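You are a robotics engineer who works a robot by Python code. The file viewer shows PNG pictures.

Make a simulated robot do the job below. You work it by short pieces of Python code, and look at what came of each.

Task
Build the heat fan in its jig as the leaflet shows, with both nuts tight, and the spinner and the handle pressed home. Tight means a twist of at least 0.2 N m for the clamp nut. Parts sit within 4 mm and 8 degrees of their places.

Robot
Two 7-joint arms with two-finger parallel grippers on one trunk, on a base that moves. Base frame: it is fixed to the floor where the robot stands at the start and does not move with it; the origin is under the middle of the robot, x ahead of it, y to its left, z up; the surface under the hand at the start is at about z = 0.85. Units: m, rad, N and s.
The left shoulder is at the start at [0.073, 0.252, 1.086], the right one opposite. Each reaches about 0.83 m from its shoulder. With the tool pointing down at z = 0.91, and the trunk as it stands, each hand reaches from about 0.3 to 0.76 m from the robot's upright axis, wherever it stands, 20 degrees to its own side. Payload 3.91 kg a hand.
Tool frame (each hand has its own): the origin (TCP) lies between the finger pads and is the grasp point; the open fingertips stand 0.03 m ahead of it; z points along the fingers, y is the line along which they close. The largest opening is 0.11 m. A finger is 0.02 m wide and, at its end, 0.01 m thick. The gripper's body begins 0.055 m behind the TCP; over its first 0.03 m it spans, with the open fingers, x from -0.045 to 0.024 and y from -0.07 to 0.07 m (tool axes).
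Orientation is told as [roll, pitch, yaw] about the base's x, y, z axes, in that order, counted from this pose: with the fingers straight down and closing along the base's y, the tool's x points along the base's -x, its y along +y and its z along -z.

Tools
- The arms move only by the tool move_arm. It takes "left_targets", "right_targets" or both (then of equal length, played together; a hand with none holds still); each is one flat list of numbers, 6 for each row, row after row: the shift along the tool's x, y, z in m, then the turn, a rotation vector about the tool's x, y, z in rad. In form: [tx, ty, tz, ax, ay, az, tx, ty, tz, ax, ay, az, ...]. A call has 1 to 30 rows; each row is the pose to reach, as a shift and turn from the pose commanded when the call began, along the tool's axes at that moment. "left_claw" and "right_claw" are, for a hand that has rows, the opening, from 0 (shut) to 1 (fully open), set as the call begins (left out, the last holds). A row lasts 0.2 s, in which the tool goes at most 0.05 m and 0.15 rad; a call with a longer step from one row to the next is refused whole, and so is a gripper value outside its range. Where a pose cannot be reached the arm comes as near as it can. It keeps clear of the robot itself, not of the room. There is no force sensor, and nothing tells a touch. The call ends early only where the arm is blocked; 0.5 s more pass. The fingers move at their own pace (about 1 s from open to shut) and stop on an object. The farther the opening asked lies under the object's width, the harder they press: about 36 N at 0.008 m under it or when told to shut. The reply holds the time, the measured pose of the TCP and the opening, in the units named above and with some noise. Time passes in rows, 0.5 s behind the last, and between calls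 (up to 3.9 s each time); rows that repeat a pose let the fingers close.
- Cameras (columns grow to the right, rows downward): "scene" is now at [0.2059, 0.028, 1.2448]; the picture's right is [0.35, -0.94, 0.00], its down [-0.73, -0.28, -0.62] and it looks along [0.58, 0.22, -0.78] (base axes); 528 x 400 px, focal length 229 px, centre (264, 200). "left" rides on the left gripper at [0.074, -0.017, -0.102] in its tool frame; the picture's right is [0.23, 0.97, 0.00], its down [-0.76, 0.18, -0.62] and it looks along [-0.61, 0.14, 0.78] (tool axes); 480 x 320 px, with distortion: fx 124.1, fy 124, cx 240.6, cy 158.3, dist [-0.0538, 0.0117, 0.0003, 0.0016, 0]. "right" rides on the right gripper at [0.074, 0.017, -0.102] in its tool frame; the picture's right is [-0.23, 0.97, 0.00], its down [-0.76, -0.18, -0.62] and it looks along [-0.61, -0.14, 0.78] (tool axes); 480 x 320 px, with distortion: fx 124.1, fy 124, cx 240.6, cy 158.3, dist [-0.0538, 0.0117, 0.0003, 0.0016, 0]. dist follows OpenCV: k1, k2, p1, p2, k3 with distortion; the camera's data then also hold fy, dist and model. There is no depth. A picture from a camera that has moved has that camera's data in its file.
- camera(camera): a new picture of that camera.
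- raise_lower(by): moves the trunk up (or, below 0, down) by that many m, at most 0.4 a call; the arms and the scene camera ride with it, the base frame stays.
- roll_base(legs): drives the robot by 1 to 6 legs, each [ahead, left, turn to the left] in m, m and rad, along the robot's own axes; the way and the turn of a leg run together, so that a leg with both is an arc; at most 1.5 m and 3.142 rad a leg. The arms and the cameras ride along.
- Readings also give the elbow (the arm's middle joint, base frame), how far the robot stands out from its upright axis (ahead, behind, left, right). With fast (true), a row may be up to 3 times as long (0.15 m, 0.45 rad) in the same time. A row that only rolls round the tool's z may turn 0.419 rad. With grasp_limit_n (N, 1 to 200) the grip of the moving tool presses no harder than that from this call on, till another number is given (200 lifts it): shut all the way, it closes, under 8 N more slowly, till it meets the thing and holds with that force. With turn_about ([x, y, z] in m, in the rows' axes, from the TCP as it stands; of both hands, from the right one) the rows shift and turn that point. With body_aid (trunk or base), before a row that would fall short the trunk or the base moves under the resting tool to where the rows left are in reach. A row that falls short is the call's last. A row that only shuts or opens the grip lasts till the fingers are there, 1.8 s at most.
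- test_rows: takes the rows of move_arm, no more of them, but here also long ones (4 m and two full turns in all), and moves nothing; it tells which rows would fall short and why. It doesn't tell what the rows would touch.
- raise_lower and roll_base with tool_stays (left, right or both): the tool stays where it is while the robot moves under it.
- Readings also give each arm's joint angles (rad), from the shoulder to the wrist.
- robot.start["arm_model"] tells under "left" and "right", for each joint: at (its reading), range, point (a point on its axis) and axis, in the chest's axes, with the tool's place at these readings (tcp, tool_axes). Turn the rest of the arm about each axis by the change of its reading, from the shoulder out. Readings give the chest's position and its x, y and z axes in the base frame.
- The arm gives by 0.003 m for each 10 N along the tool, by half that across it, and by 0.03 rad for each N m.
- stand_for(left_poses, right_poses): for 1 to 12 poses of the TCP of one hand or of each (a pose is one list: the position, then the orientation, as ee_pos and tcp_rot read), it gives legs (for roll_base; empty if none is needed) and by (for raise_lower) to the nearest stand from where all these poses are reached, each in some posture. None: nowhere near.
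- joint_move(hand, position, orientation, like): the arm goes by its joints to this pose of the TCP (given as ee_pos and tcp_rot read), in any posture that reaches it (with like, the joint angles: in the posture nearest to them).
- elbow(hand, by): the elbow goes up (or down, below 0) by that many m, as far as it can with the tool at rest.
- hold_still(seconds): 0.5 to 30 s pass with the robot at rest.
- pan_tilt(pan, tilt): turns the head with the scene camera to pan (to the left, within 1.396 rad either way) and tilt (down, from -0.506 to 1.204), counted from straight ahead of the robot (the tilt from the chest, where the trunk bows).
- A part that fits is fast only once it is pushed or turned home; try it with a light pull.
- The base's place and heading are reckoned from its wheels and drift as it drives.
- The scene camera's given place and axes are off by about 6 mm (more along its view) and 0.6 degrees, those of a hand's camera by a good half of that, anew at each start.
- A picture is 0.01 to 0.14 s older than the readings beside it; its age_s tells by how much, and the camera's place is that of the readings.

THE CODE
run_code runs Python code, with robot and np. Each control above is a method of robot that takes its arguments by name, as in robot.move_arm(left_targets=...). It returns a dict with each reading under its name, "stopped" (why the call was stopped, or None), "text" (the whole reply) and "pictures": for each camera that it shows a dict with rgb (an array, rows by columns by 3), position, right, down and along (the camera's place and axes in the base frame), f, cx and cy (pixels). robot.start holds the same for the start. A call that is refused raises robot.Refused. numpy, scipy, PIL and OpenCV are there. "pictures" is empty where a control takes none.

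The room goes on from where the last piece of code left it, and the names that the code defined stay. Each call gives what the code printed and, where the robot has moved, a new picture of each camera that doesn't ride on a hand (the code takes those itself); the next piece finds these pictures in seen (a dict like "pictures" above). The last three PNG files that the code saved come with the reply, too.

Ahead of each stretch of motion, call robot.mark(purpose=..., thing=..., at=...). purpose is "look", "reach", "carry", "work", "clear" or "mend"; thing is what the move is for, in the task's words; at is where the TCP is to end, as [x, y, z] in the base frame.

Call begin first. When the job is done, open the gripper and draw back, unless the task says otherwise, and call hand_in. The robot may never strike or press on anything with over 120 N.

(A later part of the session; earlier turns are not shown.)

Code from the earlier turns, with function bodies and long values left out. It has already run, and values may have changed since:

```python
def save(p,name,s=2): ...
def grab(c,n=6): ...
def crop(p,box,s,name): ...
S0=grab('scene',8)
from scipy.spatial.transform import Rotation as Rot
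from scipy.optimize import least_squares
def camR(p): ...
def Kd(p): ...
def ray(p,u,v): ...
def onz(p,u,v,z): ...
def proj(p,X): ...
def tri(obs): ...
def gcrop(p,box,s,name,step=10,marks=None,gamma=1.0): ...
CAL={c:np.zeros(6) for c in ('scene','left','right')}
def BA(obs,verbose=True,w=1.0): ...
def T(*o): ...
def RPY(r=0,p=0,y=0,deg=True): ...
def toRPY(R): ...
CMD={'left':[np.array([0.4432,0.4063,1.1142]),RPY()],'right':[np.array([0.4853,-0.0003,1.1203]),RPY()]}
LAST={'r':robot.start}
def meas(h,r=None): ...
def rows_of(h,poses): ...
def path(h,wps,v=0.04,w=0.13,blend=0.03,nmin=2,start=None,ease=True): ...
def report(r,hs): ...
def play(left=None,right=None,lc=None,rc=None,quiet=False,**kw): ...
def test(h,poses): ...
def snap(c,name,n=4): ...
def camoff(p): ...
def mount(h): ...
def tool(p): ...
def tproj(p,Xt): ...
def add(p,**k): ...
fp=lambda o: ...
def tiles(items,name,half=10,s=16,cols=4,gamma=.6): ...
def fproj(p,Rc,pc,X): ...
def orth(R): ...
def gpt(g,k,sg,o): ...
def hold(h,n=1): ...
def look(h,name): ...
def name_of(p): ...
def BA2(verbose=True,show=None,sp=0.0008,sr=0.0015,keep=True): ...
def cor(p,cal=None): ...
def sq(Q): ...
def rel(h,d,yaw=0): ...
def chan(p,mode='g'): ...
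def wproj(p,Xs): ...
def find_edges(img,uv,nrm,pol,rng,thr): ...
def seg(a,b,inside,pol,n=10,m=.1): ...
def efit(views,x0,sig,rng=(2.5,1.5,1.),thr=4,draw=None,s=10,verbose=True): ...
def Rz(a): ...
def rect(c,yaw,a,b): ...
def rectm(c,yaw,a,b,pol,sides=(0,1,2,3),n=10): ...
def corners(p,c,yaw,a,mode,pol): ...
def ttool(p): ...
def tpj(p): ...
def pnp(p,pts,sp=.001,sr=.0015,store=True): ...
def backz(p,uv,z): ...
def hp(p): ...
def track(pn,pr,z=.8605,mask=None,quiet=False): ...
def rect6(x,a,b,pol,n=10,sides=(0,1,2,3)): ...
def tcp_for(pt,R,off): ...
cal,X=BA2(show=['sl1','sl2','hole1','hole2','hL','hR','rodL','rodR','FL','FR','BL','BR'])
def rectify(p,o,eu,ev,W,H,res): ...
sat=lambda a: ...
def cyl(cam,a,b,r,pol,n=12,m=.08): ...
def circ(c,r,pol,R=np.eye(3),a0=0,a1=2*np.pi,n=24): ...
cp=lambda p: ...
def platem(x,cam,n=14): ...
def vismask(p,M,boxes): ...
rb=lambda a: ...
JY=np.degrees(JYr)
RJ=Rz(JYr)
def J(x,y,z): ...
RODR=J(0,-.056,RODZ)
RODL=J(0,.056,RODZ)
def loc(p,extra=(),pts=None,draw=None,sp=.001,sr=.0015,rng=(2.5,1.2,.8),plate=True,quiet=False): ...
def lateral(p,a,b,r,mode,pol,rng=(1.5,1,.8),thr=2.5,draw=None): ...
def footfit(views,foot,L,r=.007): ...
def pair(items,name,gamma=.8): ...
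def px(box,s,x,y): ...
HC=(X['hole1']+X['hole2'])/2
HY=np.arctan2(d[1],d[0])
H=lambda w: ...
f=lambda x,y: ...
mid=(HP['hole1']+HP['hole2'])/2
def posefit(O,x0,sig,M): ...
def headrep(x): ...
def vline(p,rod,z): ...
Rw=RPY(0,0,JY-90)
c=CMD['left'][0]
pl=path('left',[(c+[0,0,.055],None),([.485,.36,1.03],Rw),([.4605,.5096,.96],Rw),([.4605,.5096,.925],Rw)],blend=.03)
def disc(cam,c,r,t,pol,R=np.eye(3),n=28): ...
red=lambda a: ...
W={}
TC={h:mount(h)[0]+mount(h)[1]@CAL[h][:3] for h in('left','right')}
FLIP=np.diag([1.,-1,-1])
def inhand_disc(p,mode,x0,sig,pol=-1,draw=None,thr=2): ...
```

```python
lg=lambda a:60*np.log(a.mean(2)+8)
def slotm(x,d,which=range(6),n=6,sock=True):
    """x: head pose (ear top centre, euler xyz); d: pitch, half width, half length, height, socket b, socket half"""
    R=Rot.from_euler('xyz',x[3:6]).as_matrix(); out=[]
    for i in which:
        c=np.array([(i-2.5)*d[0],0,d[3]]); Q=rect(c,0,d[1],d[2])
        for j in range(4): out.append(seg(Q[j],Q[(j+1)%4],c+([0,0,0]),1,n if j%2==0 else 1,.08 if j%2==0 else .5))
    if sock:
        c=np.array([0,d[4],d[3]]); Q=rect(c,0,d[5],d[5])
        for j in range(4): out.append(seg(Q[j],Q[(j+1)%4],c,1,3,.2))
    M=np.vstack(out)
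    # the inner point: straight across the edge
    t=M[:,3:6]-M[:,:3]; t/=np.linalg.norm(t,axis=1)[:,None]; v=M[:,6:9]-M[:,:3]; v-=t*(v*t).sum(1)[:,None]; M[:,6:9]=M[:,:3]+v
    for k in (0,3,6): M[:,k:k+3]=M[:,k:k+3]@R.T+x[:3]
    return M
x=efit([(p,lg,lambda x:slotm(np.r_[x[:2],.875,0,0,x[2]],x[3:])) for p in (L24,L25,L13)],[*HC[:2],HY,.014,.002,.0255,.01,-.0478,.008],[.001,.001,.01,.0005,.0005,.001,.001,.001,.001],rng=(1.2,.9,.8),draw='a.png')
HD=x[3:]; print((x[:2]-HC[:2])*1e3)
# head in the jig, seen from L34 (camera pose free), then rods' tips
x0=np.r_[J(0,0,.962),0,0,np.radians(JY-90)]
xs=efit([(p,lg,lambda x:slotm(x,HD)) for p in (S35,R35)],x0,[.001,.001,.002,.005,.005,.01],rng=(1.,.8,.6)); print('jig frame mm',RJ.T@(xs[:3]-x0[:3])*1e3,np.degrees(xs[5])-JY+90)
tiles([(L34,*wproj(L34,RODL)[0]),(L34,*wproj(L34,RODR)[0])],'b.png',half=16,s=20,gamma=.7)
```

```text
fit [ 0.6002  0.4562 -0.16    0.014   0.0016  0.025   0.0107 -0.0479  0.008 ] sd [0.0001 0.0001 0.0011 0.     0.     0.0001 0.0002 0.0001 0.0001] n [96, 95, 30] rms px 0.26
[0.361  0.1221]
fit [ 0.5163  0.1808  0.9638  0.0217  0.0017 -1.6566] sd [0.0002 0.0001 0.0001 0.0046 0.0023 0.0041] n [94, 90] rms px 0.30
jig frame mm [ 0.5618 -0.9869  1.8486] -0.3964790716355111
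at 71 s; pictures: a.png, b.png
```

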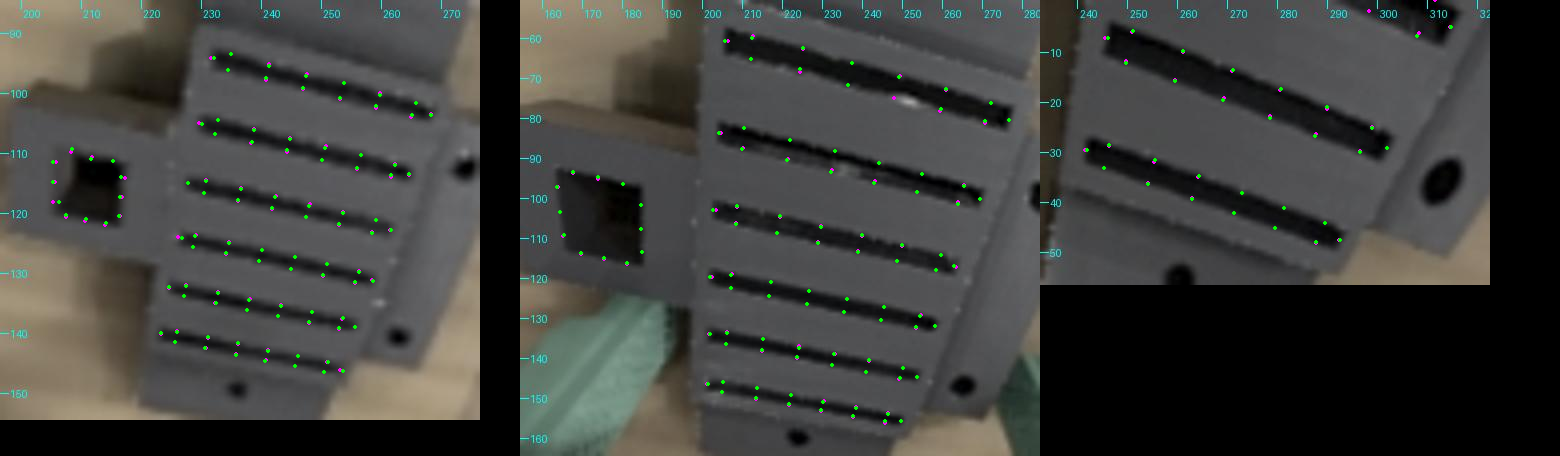

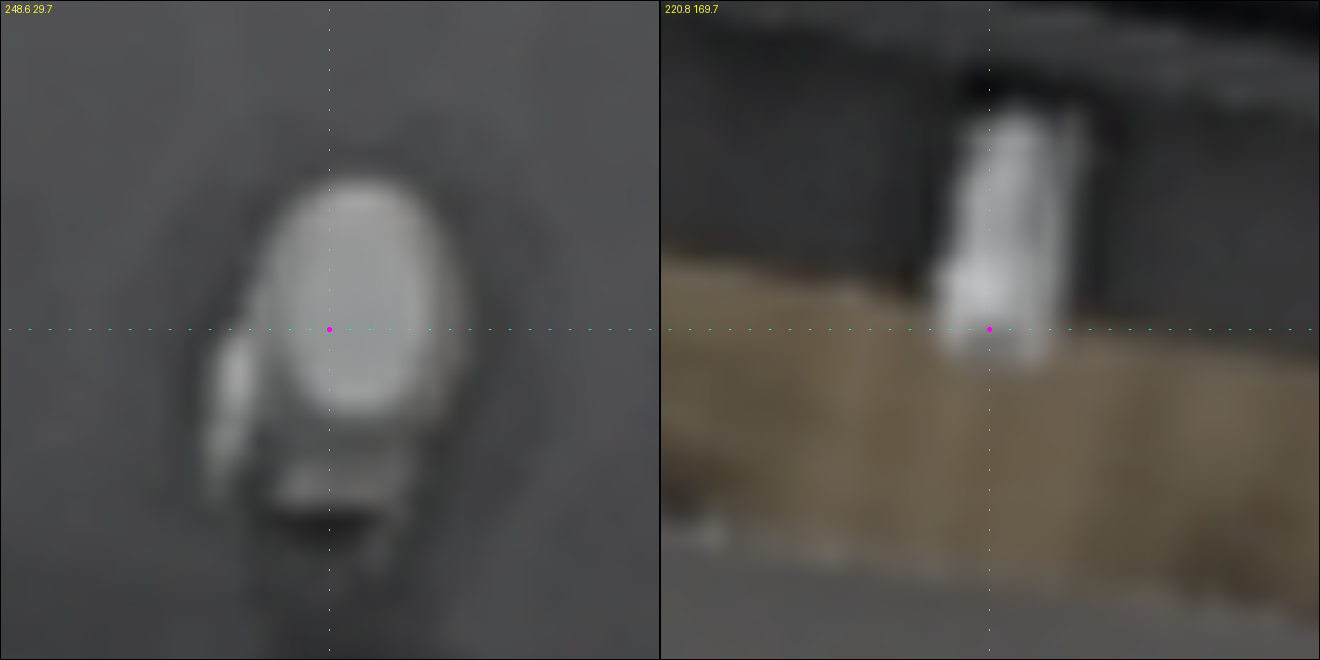

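```python
L34.pop('e',None); a,b=tool(L34)
xh=efit([(L34,lg,lambda x:slotm(x,HD))],np.r_[a+b@mid,0,0,np.radians(JY-90)],[.001,.001,.002,.005,.005,.01],rng=(1.5,1,.8))
Rh_=Rot.from_euler('xyz',xh[3:]).as_matrix()
for dz in (.0145,.0155):
  for uv in ((250,28.7),(220.9,170.3)):
    o,w=ray(cor(L34),*uv); o=Rh_.T@(o-xh[:3]); w=Rh_.T@w; print(dz,np.round((o+w*(dz-o[2])/w[2])*1e3,2))
WOFF=np.array([-.0015,0,.0275]) # washer bottom centre in the tool
h=tcp_for(RODR+[0,0,.005],Rw,WOFF); c=CMD['left'][0]
pl=path('left',[(c+[0,0,.02],None)],v=.012)[:-1]
pl+=path('left',[(c+[0,0,.05],None),([.49,.34,1.045],Rw),([h[0],h[1],1.045],Rw),(h,Rw)],start=pl[-1],blend=.03)
test('left',pl)
robot.mark(purpose='carry',thing='red washer',at=(h-[0,0,.018]).tolist())
r=play(left=pl)
look('left','L37');snap('scene','S37');snap('right','R37'); loc(S37);loc(R37)
gcrop(L37,(170,20,310,170),9,'a.png',gamma=.6,marks=wproj(L37,RODR))
pair([(S37,(245,125,295,180),14),(R37,(345,145,395,200),14)],'b.png',gamma=.6)
```

```text
fit [ 0.5165  0.1822  0.963   0.0017  0.006  -1.6523] sd [0.0001 0.0001 0.0001 0.0036 0.0038 0.0017] n [94] rms px 0.27
0.0145 [-56.14  -0.12  14.5 ]
0.0145 [57.48 -0.28 14.5 ]
0.0155 [-55.98  -0.14  15.5 ]
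0.0155 [56.48 -0.29 15.5 ]
left hand would fall short: row 15, 16, 17 (row 15: joint 2 at its end (1 is at the shoulder); short by 0.012 m and 0.0 rad; another posture of the arm reaches the last pose; with body_aid the robot looks for a place from which the rows are in reach)
left pos [0.5093 0.1491 1.0404] err mm [-2.3 21.6 30.5] rot err [-0.004 -0.001  0.003] open 0.0203 q [-0.749, 2.562, 1.597, 1.682, 1.836, -1.724, -0.518]
t 74.8 stopped None chest [0.0541, -0.0001, 1.101] base [0.0029, -0.0006, -0.0]
L37 tool [0.5099 0.1496 1.0416] [  0.06   0.07 -94.35] cmd-err mm [-1.7 22.1 31.7] rot [ 0.0011 -0.0012  0.0031]
S37 shift [-0.2 -0.1  0.5] [ 0.0002 -0.0006 -0.0002] n [62] med px 0.06 
R37 shift [-6.4 22.3  1.3] [-0.0398 -0.016  -0.0095] n [56] med px 0.06 
  true tool [ 0.5238 -0.1241  1.0417] [-2.45  0.6  34.46] minus cmd [-5.4 16.9  1.4]
at 75 s; pictures: scene, a.png, b.png
```

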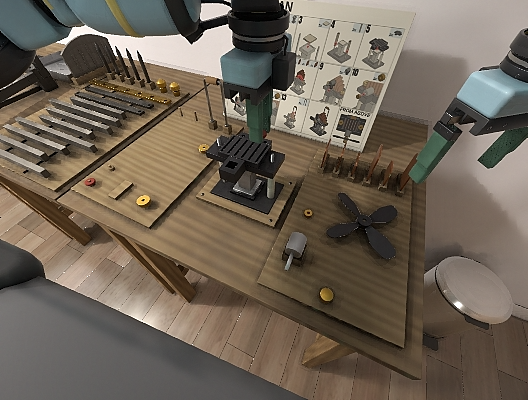

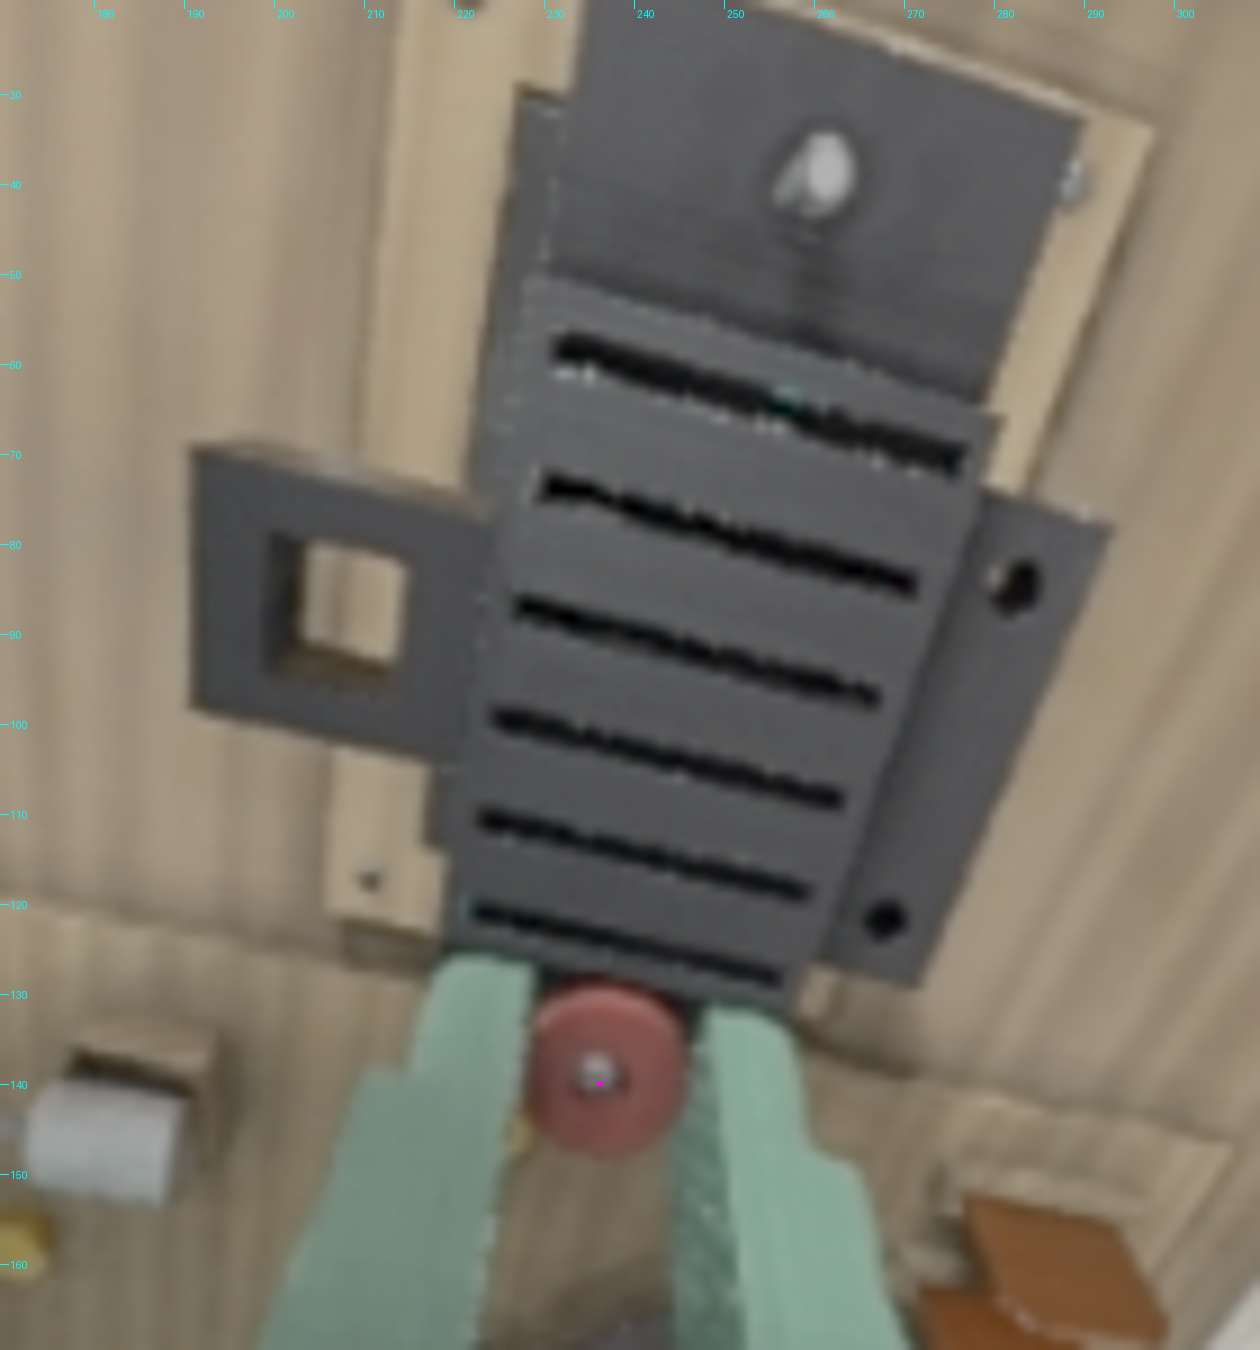

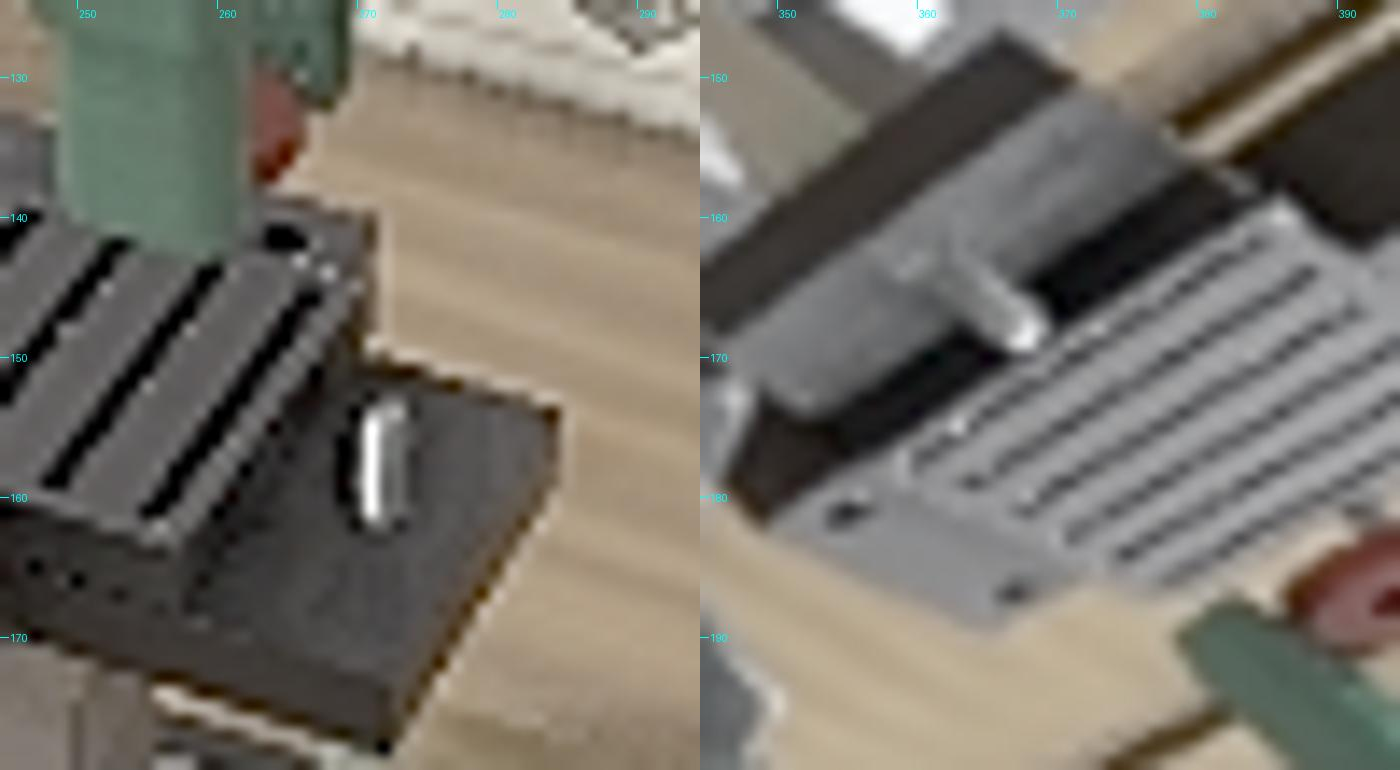

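```python
print(LAST['r']['text'])
print(tool(R37)[0],tool(R35)[0])
print(np.array([a for a,b in pl[-6:]]))
for d in ([0,-.02,-.03],[0,0,-.03],[0,-.005,0]):
    print(d,robot.test_rows(left_targets=[float(v) for v in np.r_[Rw.T@np.array(d),0,0,0]])['text'])
```

```text
time_s: 74.8
left_ee_pos: [0.5093, 0.1491, 1.0404]
left_tcp_rot: [0.001, -0.004, -1.647]
left_opening: 0.0203
left_joint angles: [-0.749, 2.562, 1.597, 1.682, 1.836, -1.724, -0.518]
left_elbow: [0.3568, 0.4106, 1.1754]
left hand out of reach, approached as far as the arm can: row 15 (row 15: joint 2 at its end (1 is at the shoulder); short by 0.013 m and 0.0 rad)
right_ee_pos: [0.528, -0.1407, 1.0413]
right_tcp_rot: [-0.001, 0.0, 0.611]
right_opening: 0.1101
right_joint angles: [2.353, 0.529, -1.504, 1.595, -1.346, 1.756, -2.66]
right_elbow: [0.3637, -0.3936, 1.1681]
left joints allow a turn about the tool's z of: [2.443, -3.491]
trunk travel left (down, up): [-0.357, 0.157]
robot x, y, heading: [0.0029, -0.0006, -0.0]
stands out: [0.58, 0.305, 0.475, 0.462]
chest position: [0.0541, -0.0001, 1.101]
chest axes: [[0.8624, 0.0, -0.5062], [-0.0001, 1.0, -0.0001], [0.5062, 0.0001, 0.8624]]
head pan, tilt: [0.361, 0.899]
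[ 0.5283 -0.1416  1.0402] [ 0.5279 -0.1402  1.0403]
[[0.4995 0.2463 1.045 ]
 [0.5034 0.2078 1.045 ]
 [0.5073 0.1694 1.045 ]
 [0.5108 0.1352 1.0408]
 [0.5116 0.1275 1.0215]
 [0.5116 0.1275 1.0099]]
[0, -0.02, -0.03] left hand would fall short: row 1 (row 1: joint 2 at its end (1 is at the shoulder); short by 0.033 m and 0.0 rad; another posture of the arm reaches the last pose; with body_aid the robot looks for a place from which the rows are in reach)
[0, 0, -0.03] every row is in reach
[0, -0.005, 0] left hand would fall short: row 1 (row 1: joint 2 at its end (1 is at the shoulder); short by 0.005 m and 0.0 rad; another posture of the arm reaches the last pose; with body_aid the robot looks for a place from which the rows are in reach)
at 75 s; pictures: scene
```

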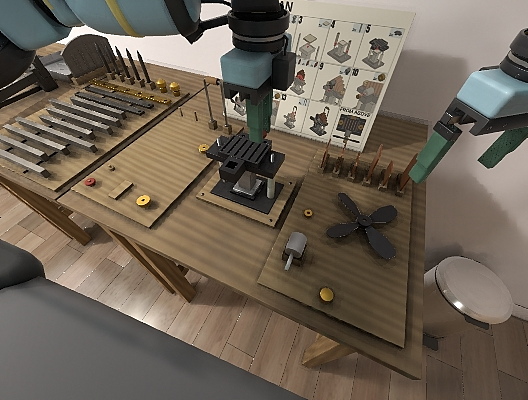

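```python
AM=robot.start['arm_model']
def chest(r=None):
    r=r or LAST['r']; return np.array(r['chest position']),orth(np.array(r['chest axes']).T)
def fk(h,q,ch=None,full=False):
    m=AM[h]; R=np.eye(3);t=np.zeros(3); pts=[]
    for i in range(7):
        a=np.array(m['axis'][i]);a/=np.linalg.norm(a);p=np.array(m['point'][i]); pts.append(R@p+t)
        Ri=Rot.from_rotvec(a*(q[i]-m['at'][i])).as_matrix(); t=R@(p-Ri@p)+t; R=R@Ri
    c,C=ch or chest(); P_=C@(R@np.array(m['tcp'])+t)+c; Rt=C@R@orth(np.array(m['tool_axes']).T)
    return (P_,Rt,np.array(pts)@C.T+c) if full else (P_,Rt)
def ik(h,p,R,q0,ez=None,ch=None,lim=False):
    def res(q):
        a,b,pts=fk(h,q,ch,True); r=np.r_[(a-p)*10,Rot.from_matrix(b@R.T).as_rotvec(),(q-q0)*.002]
        return r if ez is None else np.r_[r,(pts[3][2]-ez)*2]
    rg=np.array(AM[h]['range'])
    s=least_squares(res,np.clip(q0,rg[:,0]+1e-3,rg[:,1]-1e-3) if lim else q0,bounds=(rg[:,0],rg[:,1]) if lim else (-np.inf,np.inf)); return s.x,np.linalg.norm(s.fun[:6])
q=np.array(LAST['r']['left_joint angles']); a,b,pts=fk('left',q,full=True); print(a,toRPY(b),pts[3]); print(AM['left']['range'])
for ez in (1.25,1.22,1.2,1.175,1.15,1.12,1.09,1.06,1.03,1.0):
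    q1,e=ik('left',np.array([.5116,.1275,1.005]),Rw,q,ez); print(ez,np.round(q1,2),round(e,4),fk('left',q1,full=True)[2][3])
```

```text
[0.5099 0.1482 1.0414] [ 0.0008 -0.0018 -1.6442] [0.3537 0.4091 1.1762]
[[-1.15192, 2.96706], [-0.40143, 2.56563], [-2.56563, 2.56563], [0.03491, 2.51327], [-2.86234, 2.86234], [-2.00713, 2.00713], [-3.00197, 3.00197]]
1.25 [-0.46  2.68  1.09  1.69  2.07 -1.34 -0.6 ] 0.0 [0.3375 0.3763 1.25  ]
1.22 [-0.57  2.64  1.25  1.69  1.97 -1.45 -0.55] 0.0 [0.3479 0.3879 1.22  ]
1.2 [-0.65  2.62  1.36  1.69  1.9  -1.52 -0.52] 0.0 [0.354  0.3928 1.2   ]
1.175 [-0.75  2.61  1.49  1.69  1.83 -1.61 -0.5 ] 0.0 [0.3608 0.3961 1.175 ]
1.15 [-0.85  2.6   1.62  1.69  1.75 -1.7  -0.48] 0.0 [0.3668 0.3963 1.15  ]
1.12 [-0.96  2.62  1.78  1.69  1.67 -1.81 -0.46] 0.0 [0.3729 0.3928 1.12  ]
1.09 [-1.08  2.65  1.93  1.69  1.58 -1.92 -0.45] 0.0 [0.3778 0.3851 1.09  ]
1.06 [-1.19  2.69  2.09  1.69  1.48 -2.03 -0.46] 0.0 [0.3814 0.3726 1.06  ]
1.03 [-1.29  2.76  2.24  1.69  1.37 -2.16 -0.48] 0.0 [0.3834 0.3547 1.03  ]
1.0 [-1.39  2.85  2.4   1.69  1.23 -2.29 -0.53] 0.0 [0.3834 0.3295 1.    ]
at 75 s; pictures: none, as the robot has not moved
```

```python
q=cor(S0)
print('leg feet',onz(q,189.5,302,0),onz(q,85,244,0),onz(q,304,364,0),onz(q,172,293,0))
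print('table edge',onz(q,420,381,.85),onz(q,55,203,.85),onz(q,200,268,.85))
for z in (.2,.3,.4,.5,.6,.7): print(z,onz(q,45,278,z),onz(q,300,398,z),onz(q,160,335,z))
save(L37,'a.png',3); save(L35,'b.png',3)
print(robot.stand_for(left_poses=[[.5116,.1275,1.005,0,0,-1.65],[.405,.515,.895,0,0,-1.65]])['text'])
```

```text
leg feet [0.3835 0.495  0.    ] [0.4508 1.2575 0.    ] [ 0.3348 -0.1161  0.    ] [0.3902 0.6045 0.    ]
table edge [ 0.2858 -0.1663  0.85  ] [0.3392 0.5536 0.85  ] [0.3207 0.1885 0.85  ]
0.2 [0.2168 1.0917 0.2   ] [ 0.2173 -0.103   0.2   ] [0.2087 0.4629 0.2   ]
0.3 [0.2163 0.9895 0.3   ] [ 0.2167 -0.0903  0.3   ] [0.209  0.4211 0.3   ]
0.4 [0.2158 0.8873 0.4   ] [ 0.2162 -0.0776  0.4   ] [0.2092 0.3794 0.4   ]
0.5 [0.2152 0.785  0.5   ] [ 0.2156 -0.0649  0.5   ] [0.2095 0.3377 0.5   ]
0.6 [0.2147 0.6828 0.6   ] [ 0.215  -0.0522  0.6   ] [0.2097 0.2959 0.6   ]
0.7 [0.2141 0.5805 0.7   ] [ 0.2144 -0.0394  0.7   ] [0.2099 0.2542 0.7   ]
legs: []
by: 0.0
at 75 s; pictures: scene, a.png, b.png
```

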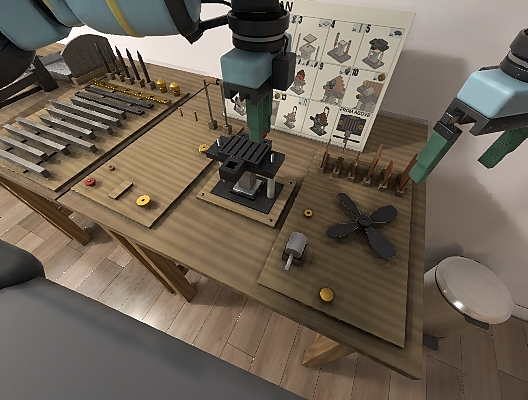

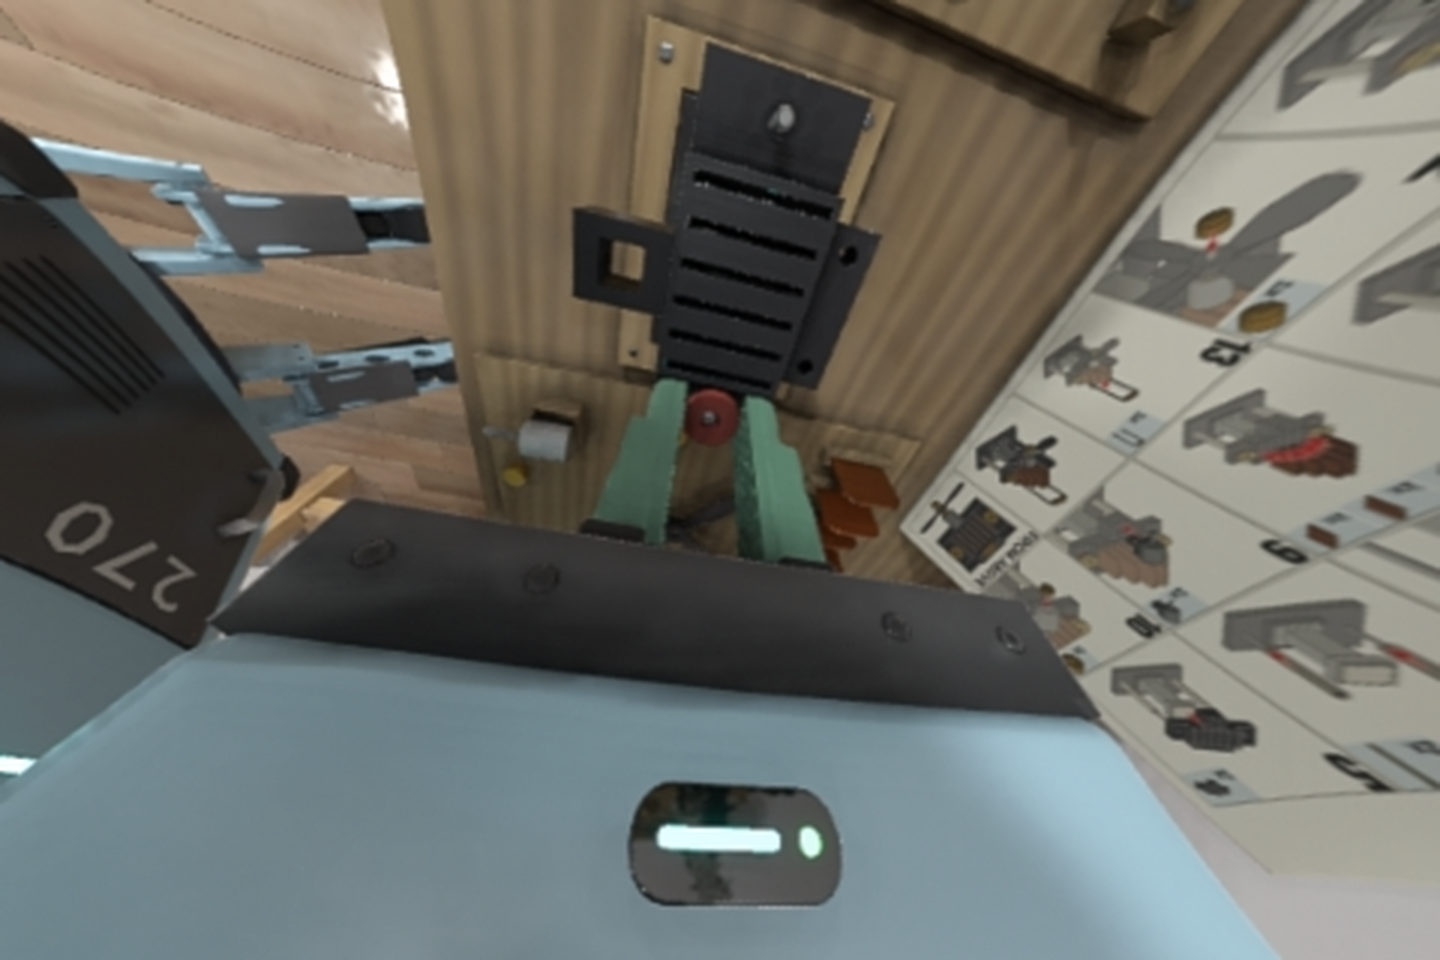

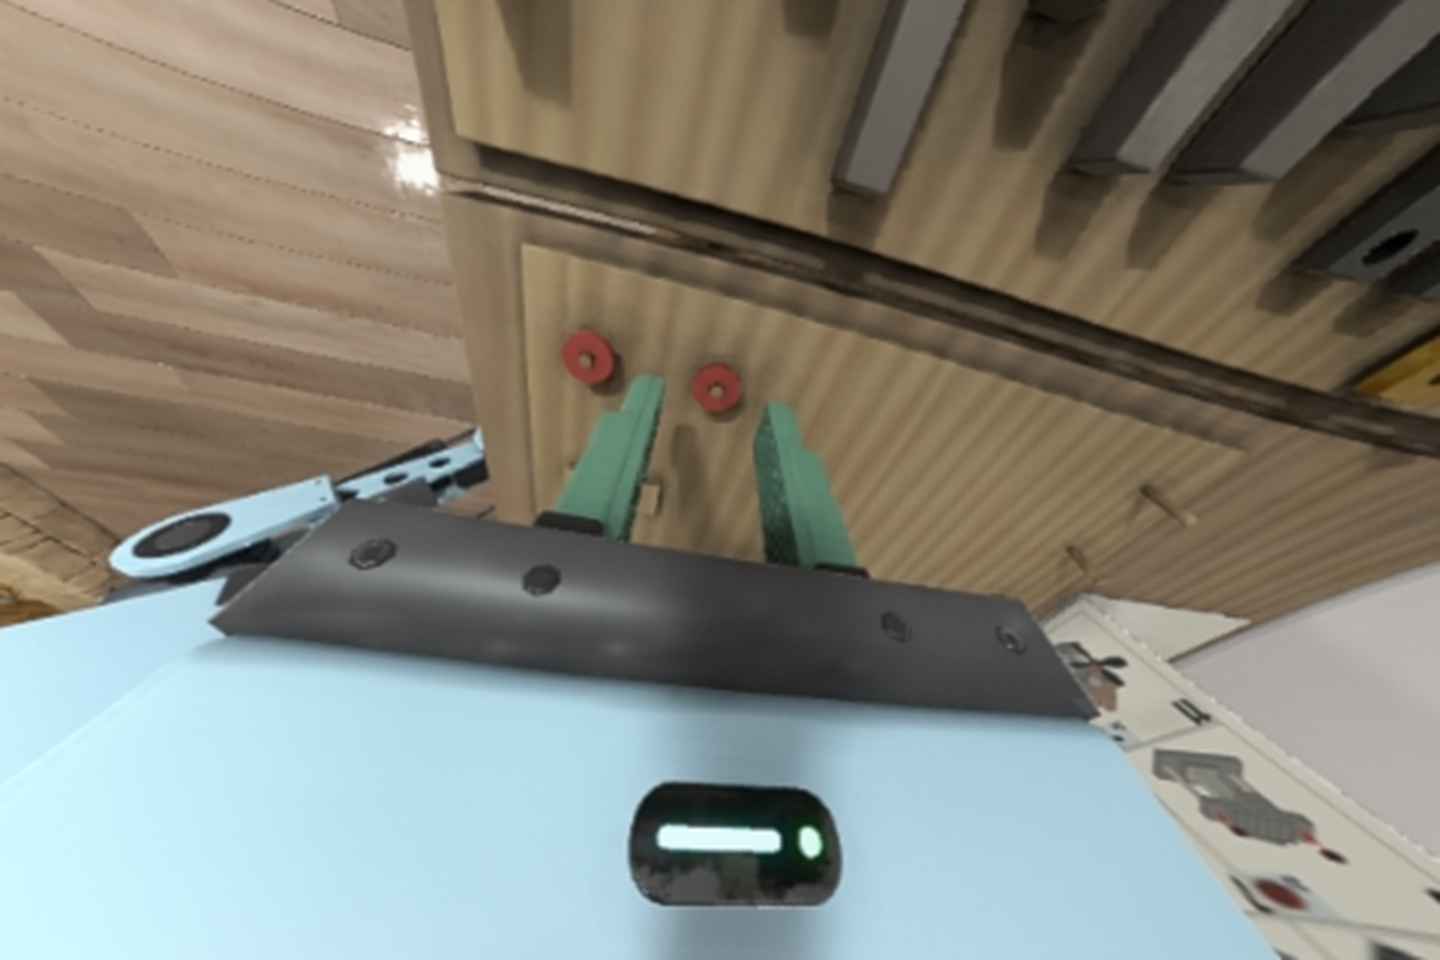

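```python
ch=chest(); ch2=(ch[0]+[.05,0,0],ch[1])
for p_ in ([.5116,.1275,1.045],[.5116,.1275,.99],[.405,.515,.895],[.40,.365,.895]):
    print(p_,[np.round(ik('left',np.array(p_),Rw,np.array(LAST['r']['left_joint angles']),ez,ch2)[0],2) for ez in (1.15,)])
robot.mark(purpose='carry',thing='red washer',at=[.5116,.1275,.992])
r=robot.roll_base(legs=[[0.05,0,0]],tool_stays='left'); LAST['r']=r; print(r['text'])
for h_ in ('left','right'):
    p=snap(h_,h_[0].upper()+'38'); print(h_,tool(p)[0],np.degrees(toRPY(tool(p)[1])))
snap('scene','S38')
gcrop(S38,(180,130,310,250),10,'a.png',marks=wproj(S38,[X[k] for k in('FL','FR','BR','nut2','collar')]+[RODL,RODR]),gamma=.7)
```

```text
[0.5116, 0.1275, 1.045] [array([-0.86,  2.57,  1.79,  1.85,  1.81, -1.83, -0.32])]
[0.5116, 0.1275, 0.99] [array([-0.84,  2.54,  1.6 ,  1.91,  1.78, -1.65, -0.33])]
[0.405, 0.515, 0.895] [array([-2.05,  1.34,  2.41,  2.04,  1.68, -1.35, -1.33])]
[0.4, 0.365, 0.895] [array([ 6.34,  1.78, -5.92,  2.36,  1.62, -1.35, -0.78])]
time_s: 76.5
left_ee_pos: [0.5097, 0.1485, 1.0407]
left_tcp_rot: [0.0, -0.002, -1.647]
left_opening: 0.0203
left_joint angles: [-0.744, 2.494, 1.618, 1.887, 1.871, -1.709, -0.38]
left_elbow: [0.3923, 0.4293, 1.179]
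right_ee_pos: [0.5788, -0.1393, 1.0404]
right_tcp_rot: [-0.001, 0.0, 0.611]
right_opening: 0.1101
right_joint angles: [2.344, 0.531, -1.508, 1.597, -1.351, 1.749, -2.66]
right_elbow: [0.4145, -0.3906, 1.1712]
trunk travel left (down, up): [-0.358, 0.156]
robot x, y, heading: [0.0495, -0.0034, 0.0]
stands out: [0.58, 0.304, 0.492, 0.462]
chest position: [0.1042, -0.0001, 1.1042]
chest axes: [[0.8645, 0.0004, -0.5026], [-0.0005, 1.0, 0.0], [0.5026, 0.0003, 0.8645]]
head pan, tilt: [0.361, 0.899]
left [0.5097 0.1486 1.0408] [ -0.0143   0.1066 -94.3008]
right [ 0.578  -0.1392  1.0412] [ 0.1112  0.0915 35.088 ]
at 77 s; pictures: scene, a.png
```

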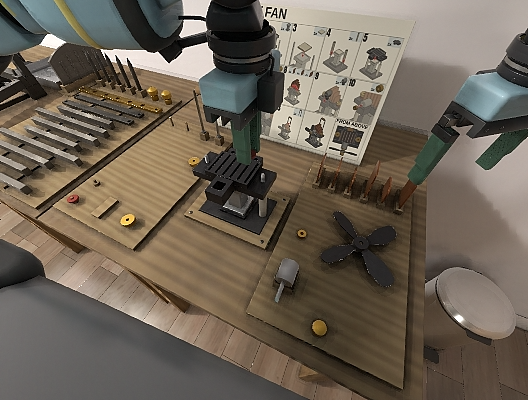

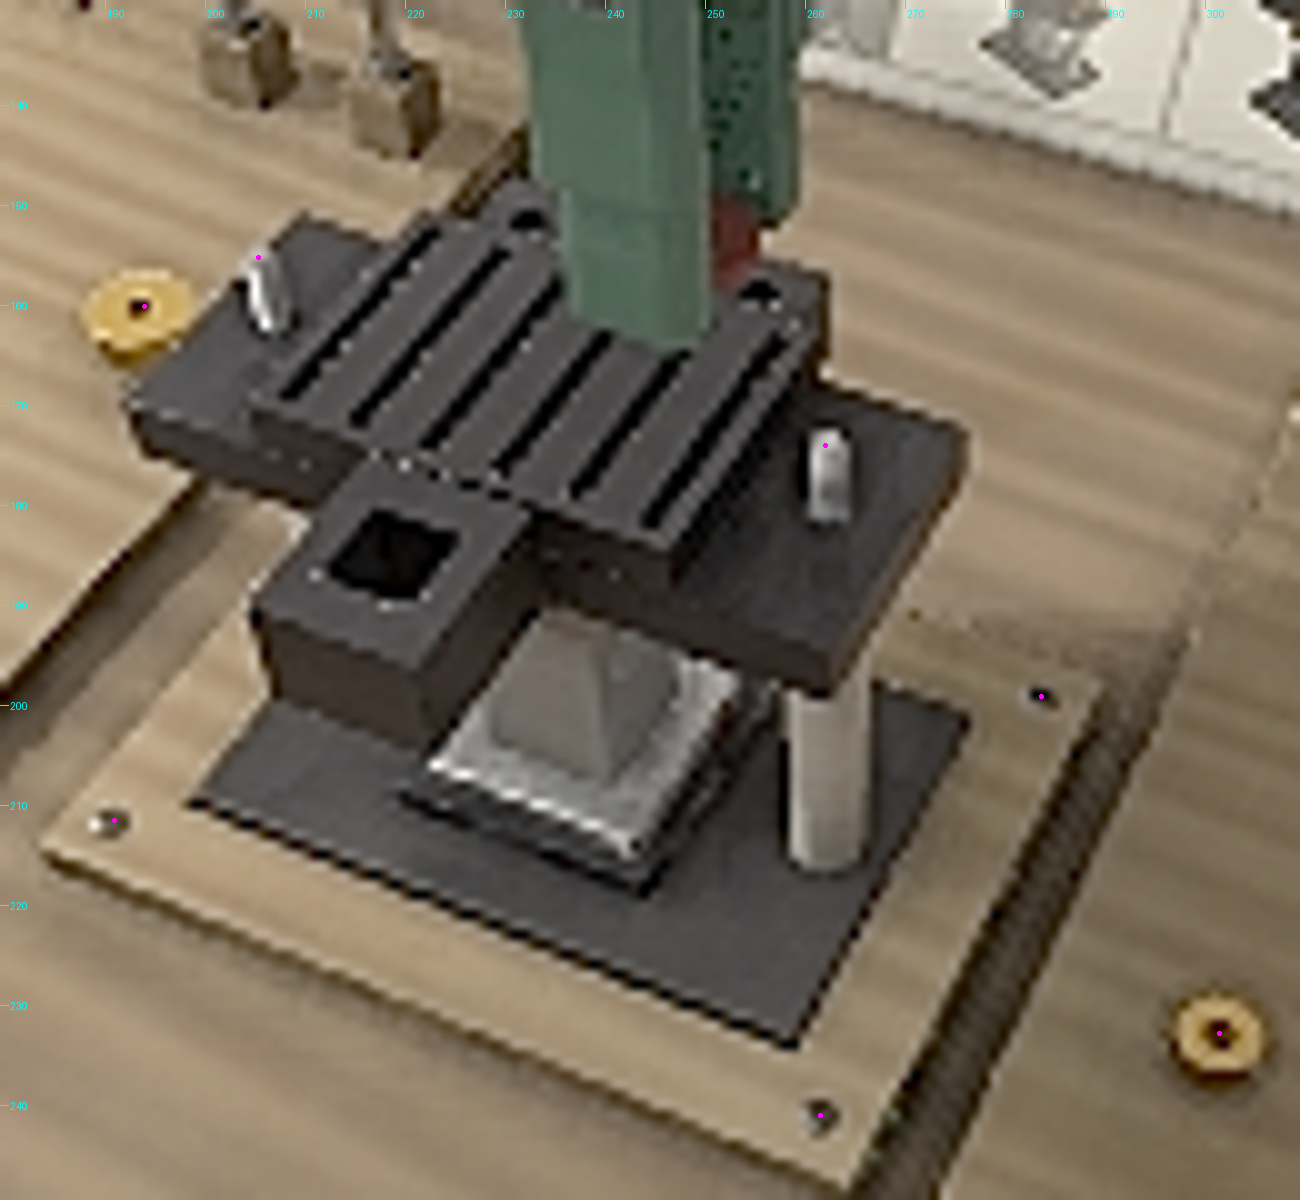

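```python
HEAD=np.r_[J(.0002,.0002,.9619),0,0,np.radians(JY-90)]
CMD['left']=[np.array([.5103,.1484,1.0408]),Rw]; CMD['right']=[np.array([.5784,-.1398,1.0406]),RPY(0,0,35)]
L38['cmd']['left']=list(CMD['left'])
def lochead(p,which=range(6),plate=False,sock=True,**k): loc(p,[(lg,slotm(HEAD,HD,which,sock=sock))],plate=plate,**k)
lochead(L37,rng=(2,1,.8)); lochead(L38,rng=(2,1,.8)); loc(S38)
def safe(h,poses):
    k=max(1,int(np.ceil(len(poses)/30))); t=robot.test_rows(**{h+'_targets':rows_of(h,poses[::-1][::k][::-1])})['text']
    assert t.startswith('every row'),t
    return poses
x=inhand_disc(L38,red,[-.0015,0,.0245,.0106,.003],[.003,.002,.0003,.0003,.0003])
h=tcp_for(RODR+[0,0,.005],Rw,WOFF)
r=play(left=safe('left',path('left',[([h[0],h[1],1.03],Rw),(h,Rw)],v=.018,blend=.012)))
look('left','L39');snap('scene','S39');snap('right','R39'); lochead(L39,rng=(2,1,.8)); loc(S39)
a,b=ttool(L39); print('washer bottom - rod top',(a+b@WOFF-RODR)*1e3)
gcrop(L39,(205,100,270,165),16,'a.png',gamma=.6,marks=wproj(L39,RODR))
pair([(S39,(235,145,285,200),14),(R39,(335,110,400,175),12)],'b.png',gamma=.6)
```

```text
L37 shift [ 1.1 -1.7 -1.4] [-0.0004 -0.0005  0.0003] n [89] med px 0.21 
  true tool [0.511  0.1479 1.0403] [  0.09   0.05 -94.33] minus cmd [-0.6 20.4 30.4]
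L38 shift [ 0.3 -1.  -0.8] [-0.0003 -0.0005 -0.0008] n [84] med px 0.14 
  true tool [0.51   0.1476 1.04  ] [  0.02   0.09 -94.35] minus cmd [-0.3 -0.8 -0.8]
S38 shift [0.4 0.  0. ] [ 0.0002 -0.0004 -0.0008] n [57] med px 0.06 
fit [0.0002 0.0001 0.0245 0.0106 0.0059] sd [0.0003 0.0002 0.0003 0.0002 0.001 ] n [28] rms px 0.53
left pos [0.5121 0.1274 1.0108] err mm [ 0.5 -0.1  0.9] rot err [-0.    -0.001  0.003] open 0.0203 q [-0.74, 2.543, 1.518, 1.897, 1.848, -1.604, -0.353]
t 77.8 stopped None chest [0.1053, -0.0006, 1.1048] base [0.0497, -0.0034, 0.0]
L39 tool [0.5105 0.1289 1.0104] [ -0.09   0.15 -94.41] cmd-err mm [-1.1  1.4  0.5] rot [0.0027 0.0014 0.0019]
L39 shift [ 0.6 -1.4 -0.8] [-0.0004 -0.0004 -0.0001] n [83] med px 0.19 
  true tool [0.5111 0.1274 1.0096] [ -0.07   0.13 -94.42] minus cmd [-0.4 -0.1 -0.3]
S39 shift [-0.1 -0.1  0.5] [ 0.0003 -0.0006 -0.0002] n [56] med px 0.05 
washer bottom - rod top [-0.4447 -0.0131  4.7406]
at 78 s; pictures: scene, a.png, b.png
```

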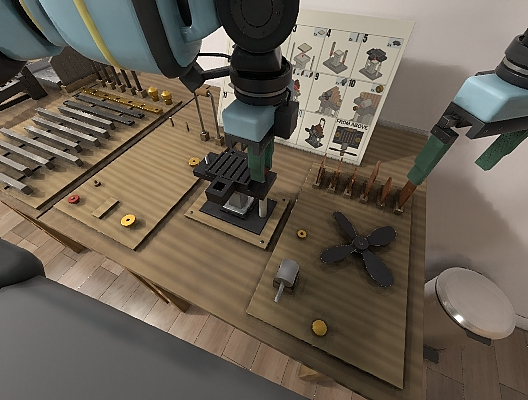

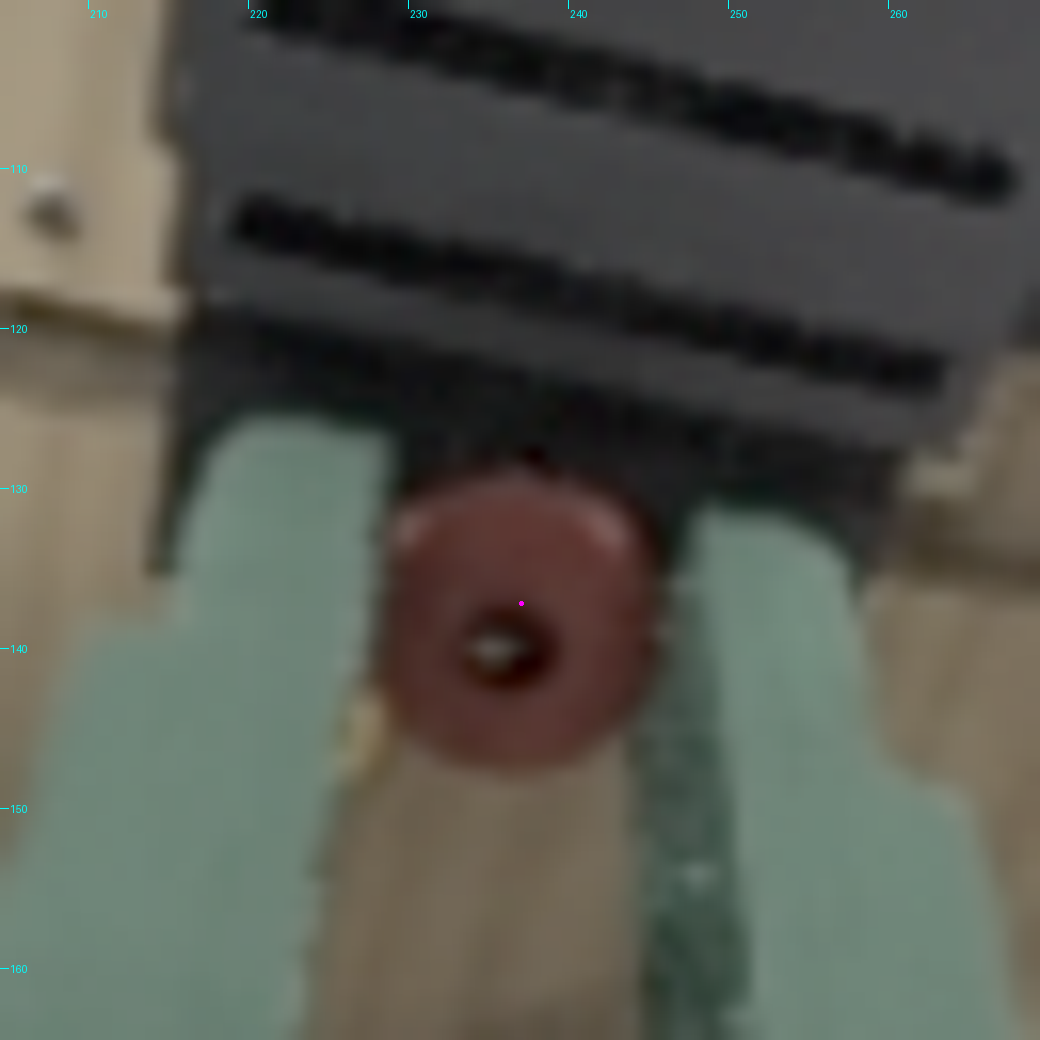

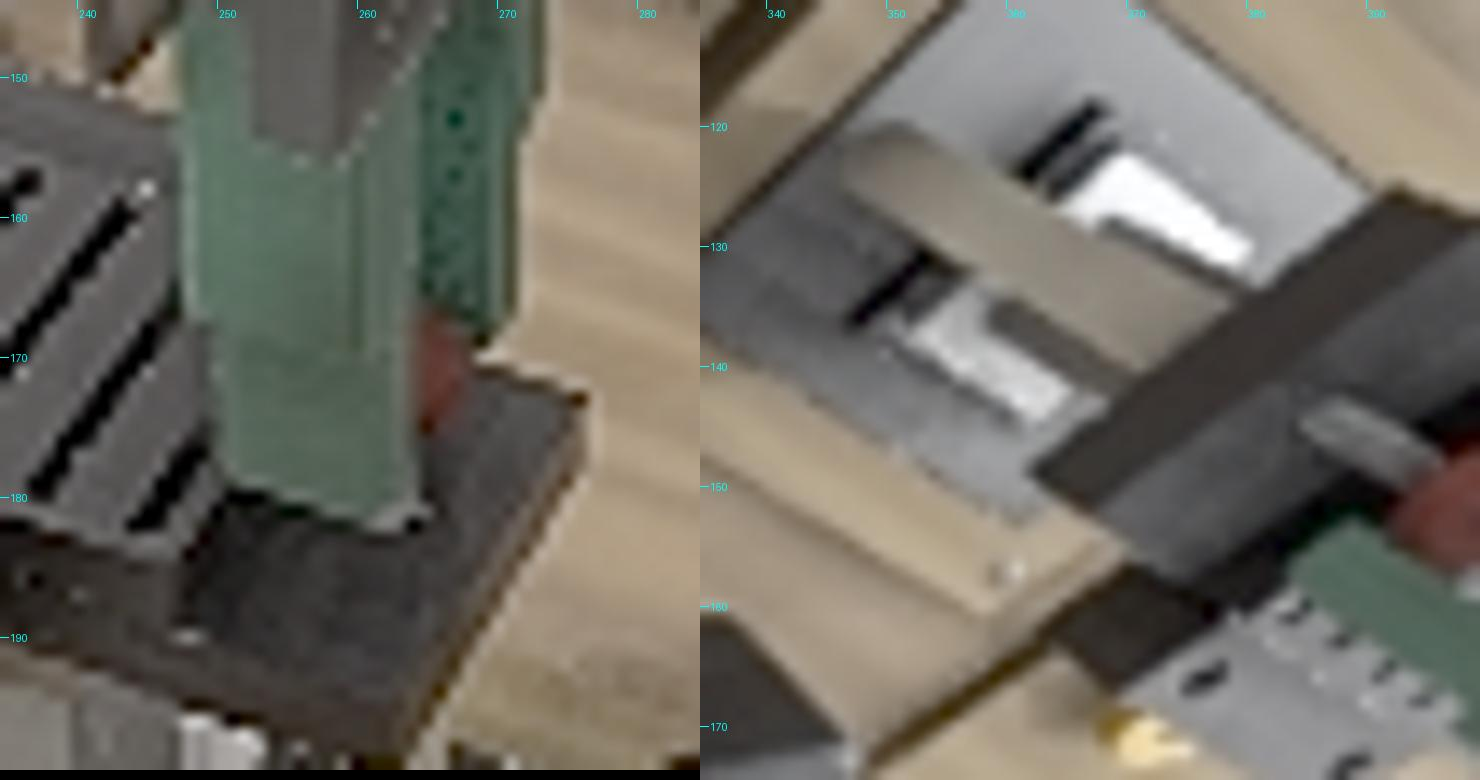

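```python
def tback(p,u,v,z):
    t,M=mount(p['cam']); c=CAL[p['cam']]; q=dict(p); q['position']=t+M@c[:3]; q['right'],q['down'],q['along']=(M@Rot.from_rotvec(c[3:]).as_matrix()).T
    return onz(q,u,v,z)
w=tback(L39,236.4,140.05,.0245); print(w); a,b=ttool(L39); d=a+b@(w+[0,0,.003])-RODR; print(d*1e3)
a=rel('left',[-d[0],-d[1],-.002])
r=play(left=safe('left',path('left',[a,(a[0]+[0,0,-.007],None)],v=.003)))
look('left','L40');snap('right','R40'); lochead(L40,rng=(2,1,.8))
a,b=ttool(L40); print('washer bottom - rod top',(a+b@(w+[0,0,.003])-RODR)*1e3)
pair([(L40,(215,115,260,160),16),(R40,(370,130,420,175),16)],'a.png',gamma=.6)
```

```text
[-0.0008 -0.0003  0.0245]
[-0.6532  0.6839  4.7424]
left pos [0.5119 0.1266 1.0004] err mm [-0.3 -0.2 -0.5] rot err [-0.    -0.001  0.003] open 0.0203 q [-0.75, 2.545, 1.504, 1.901, 1.833, -1.587, -0.349]
t 79.2 stopped None chest [0.1053, -0.0006, 1.1048] base [0.0497, -0.0034, 0.0]
L40 tool [0.5116 0.1267 1.0017] [  0.01   0.02 -94.26] cmd-err mm [-0.6 -0.2  0.8] rot [ 0.0004 -0.0002  0.0046]
L40 shift [ 0.8 -0.5 -1.5] [-0.0002 -0.0006 -0.0018] n [81] med px 0.21 
  true tool [0.5123 0.1262 1.0002] [  0.04   0.01 -94.36] minus cmd [ 0.  -0.7 -0.7]
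washer bottom - rod top [ 0.5136 -0.6639 -4.7271]
at 79 s; pictures: scene, a.png
```

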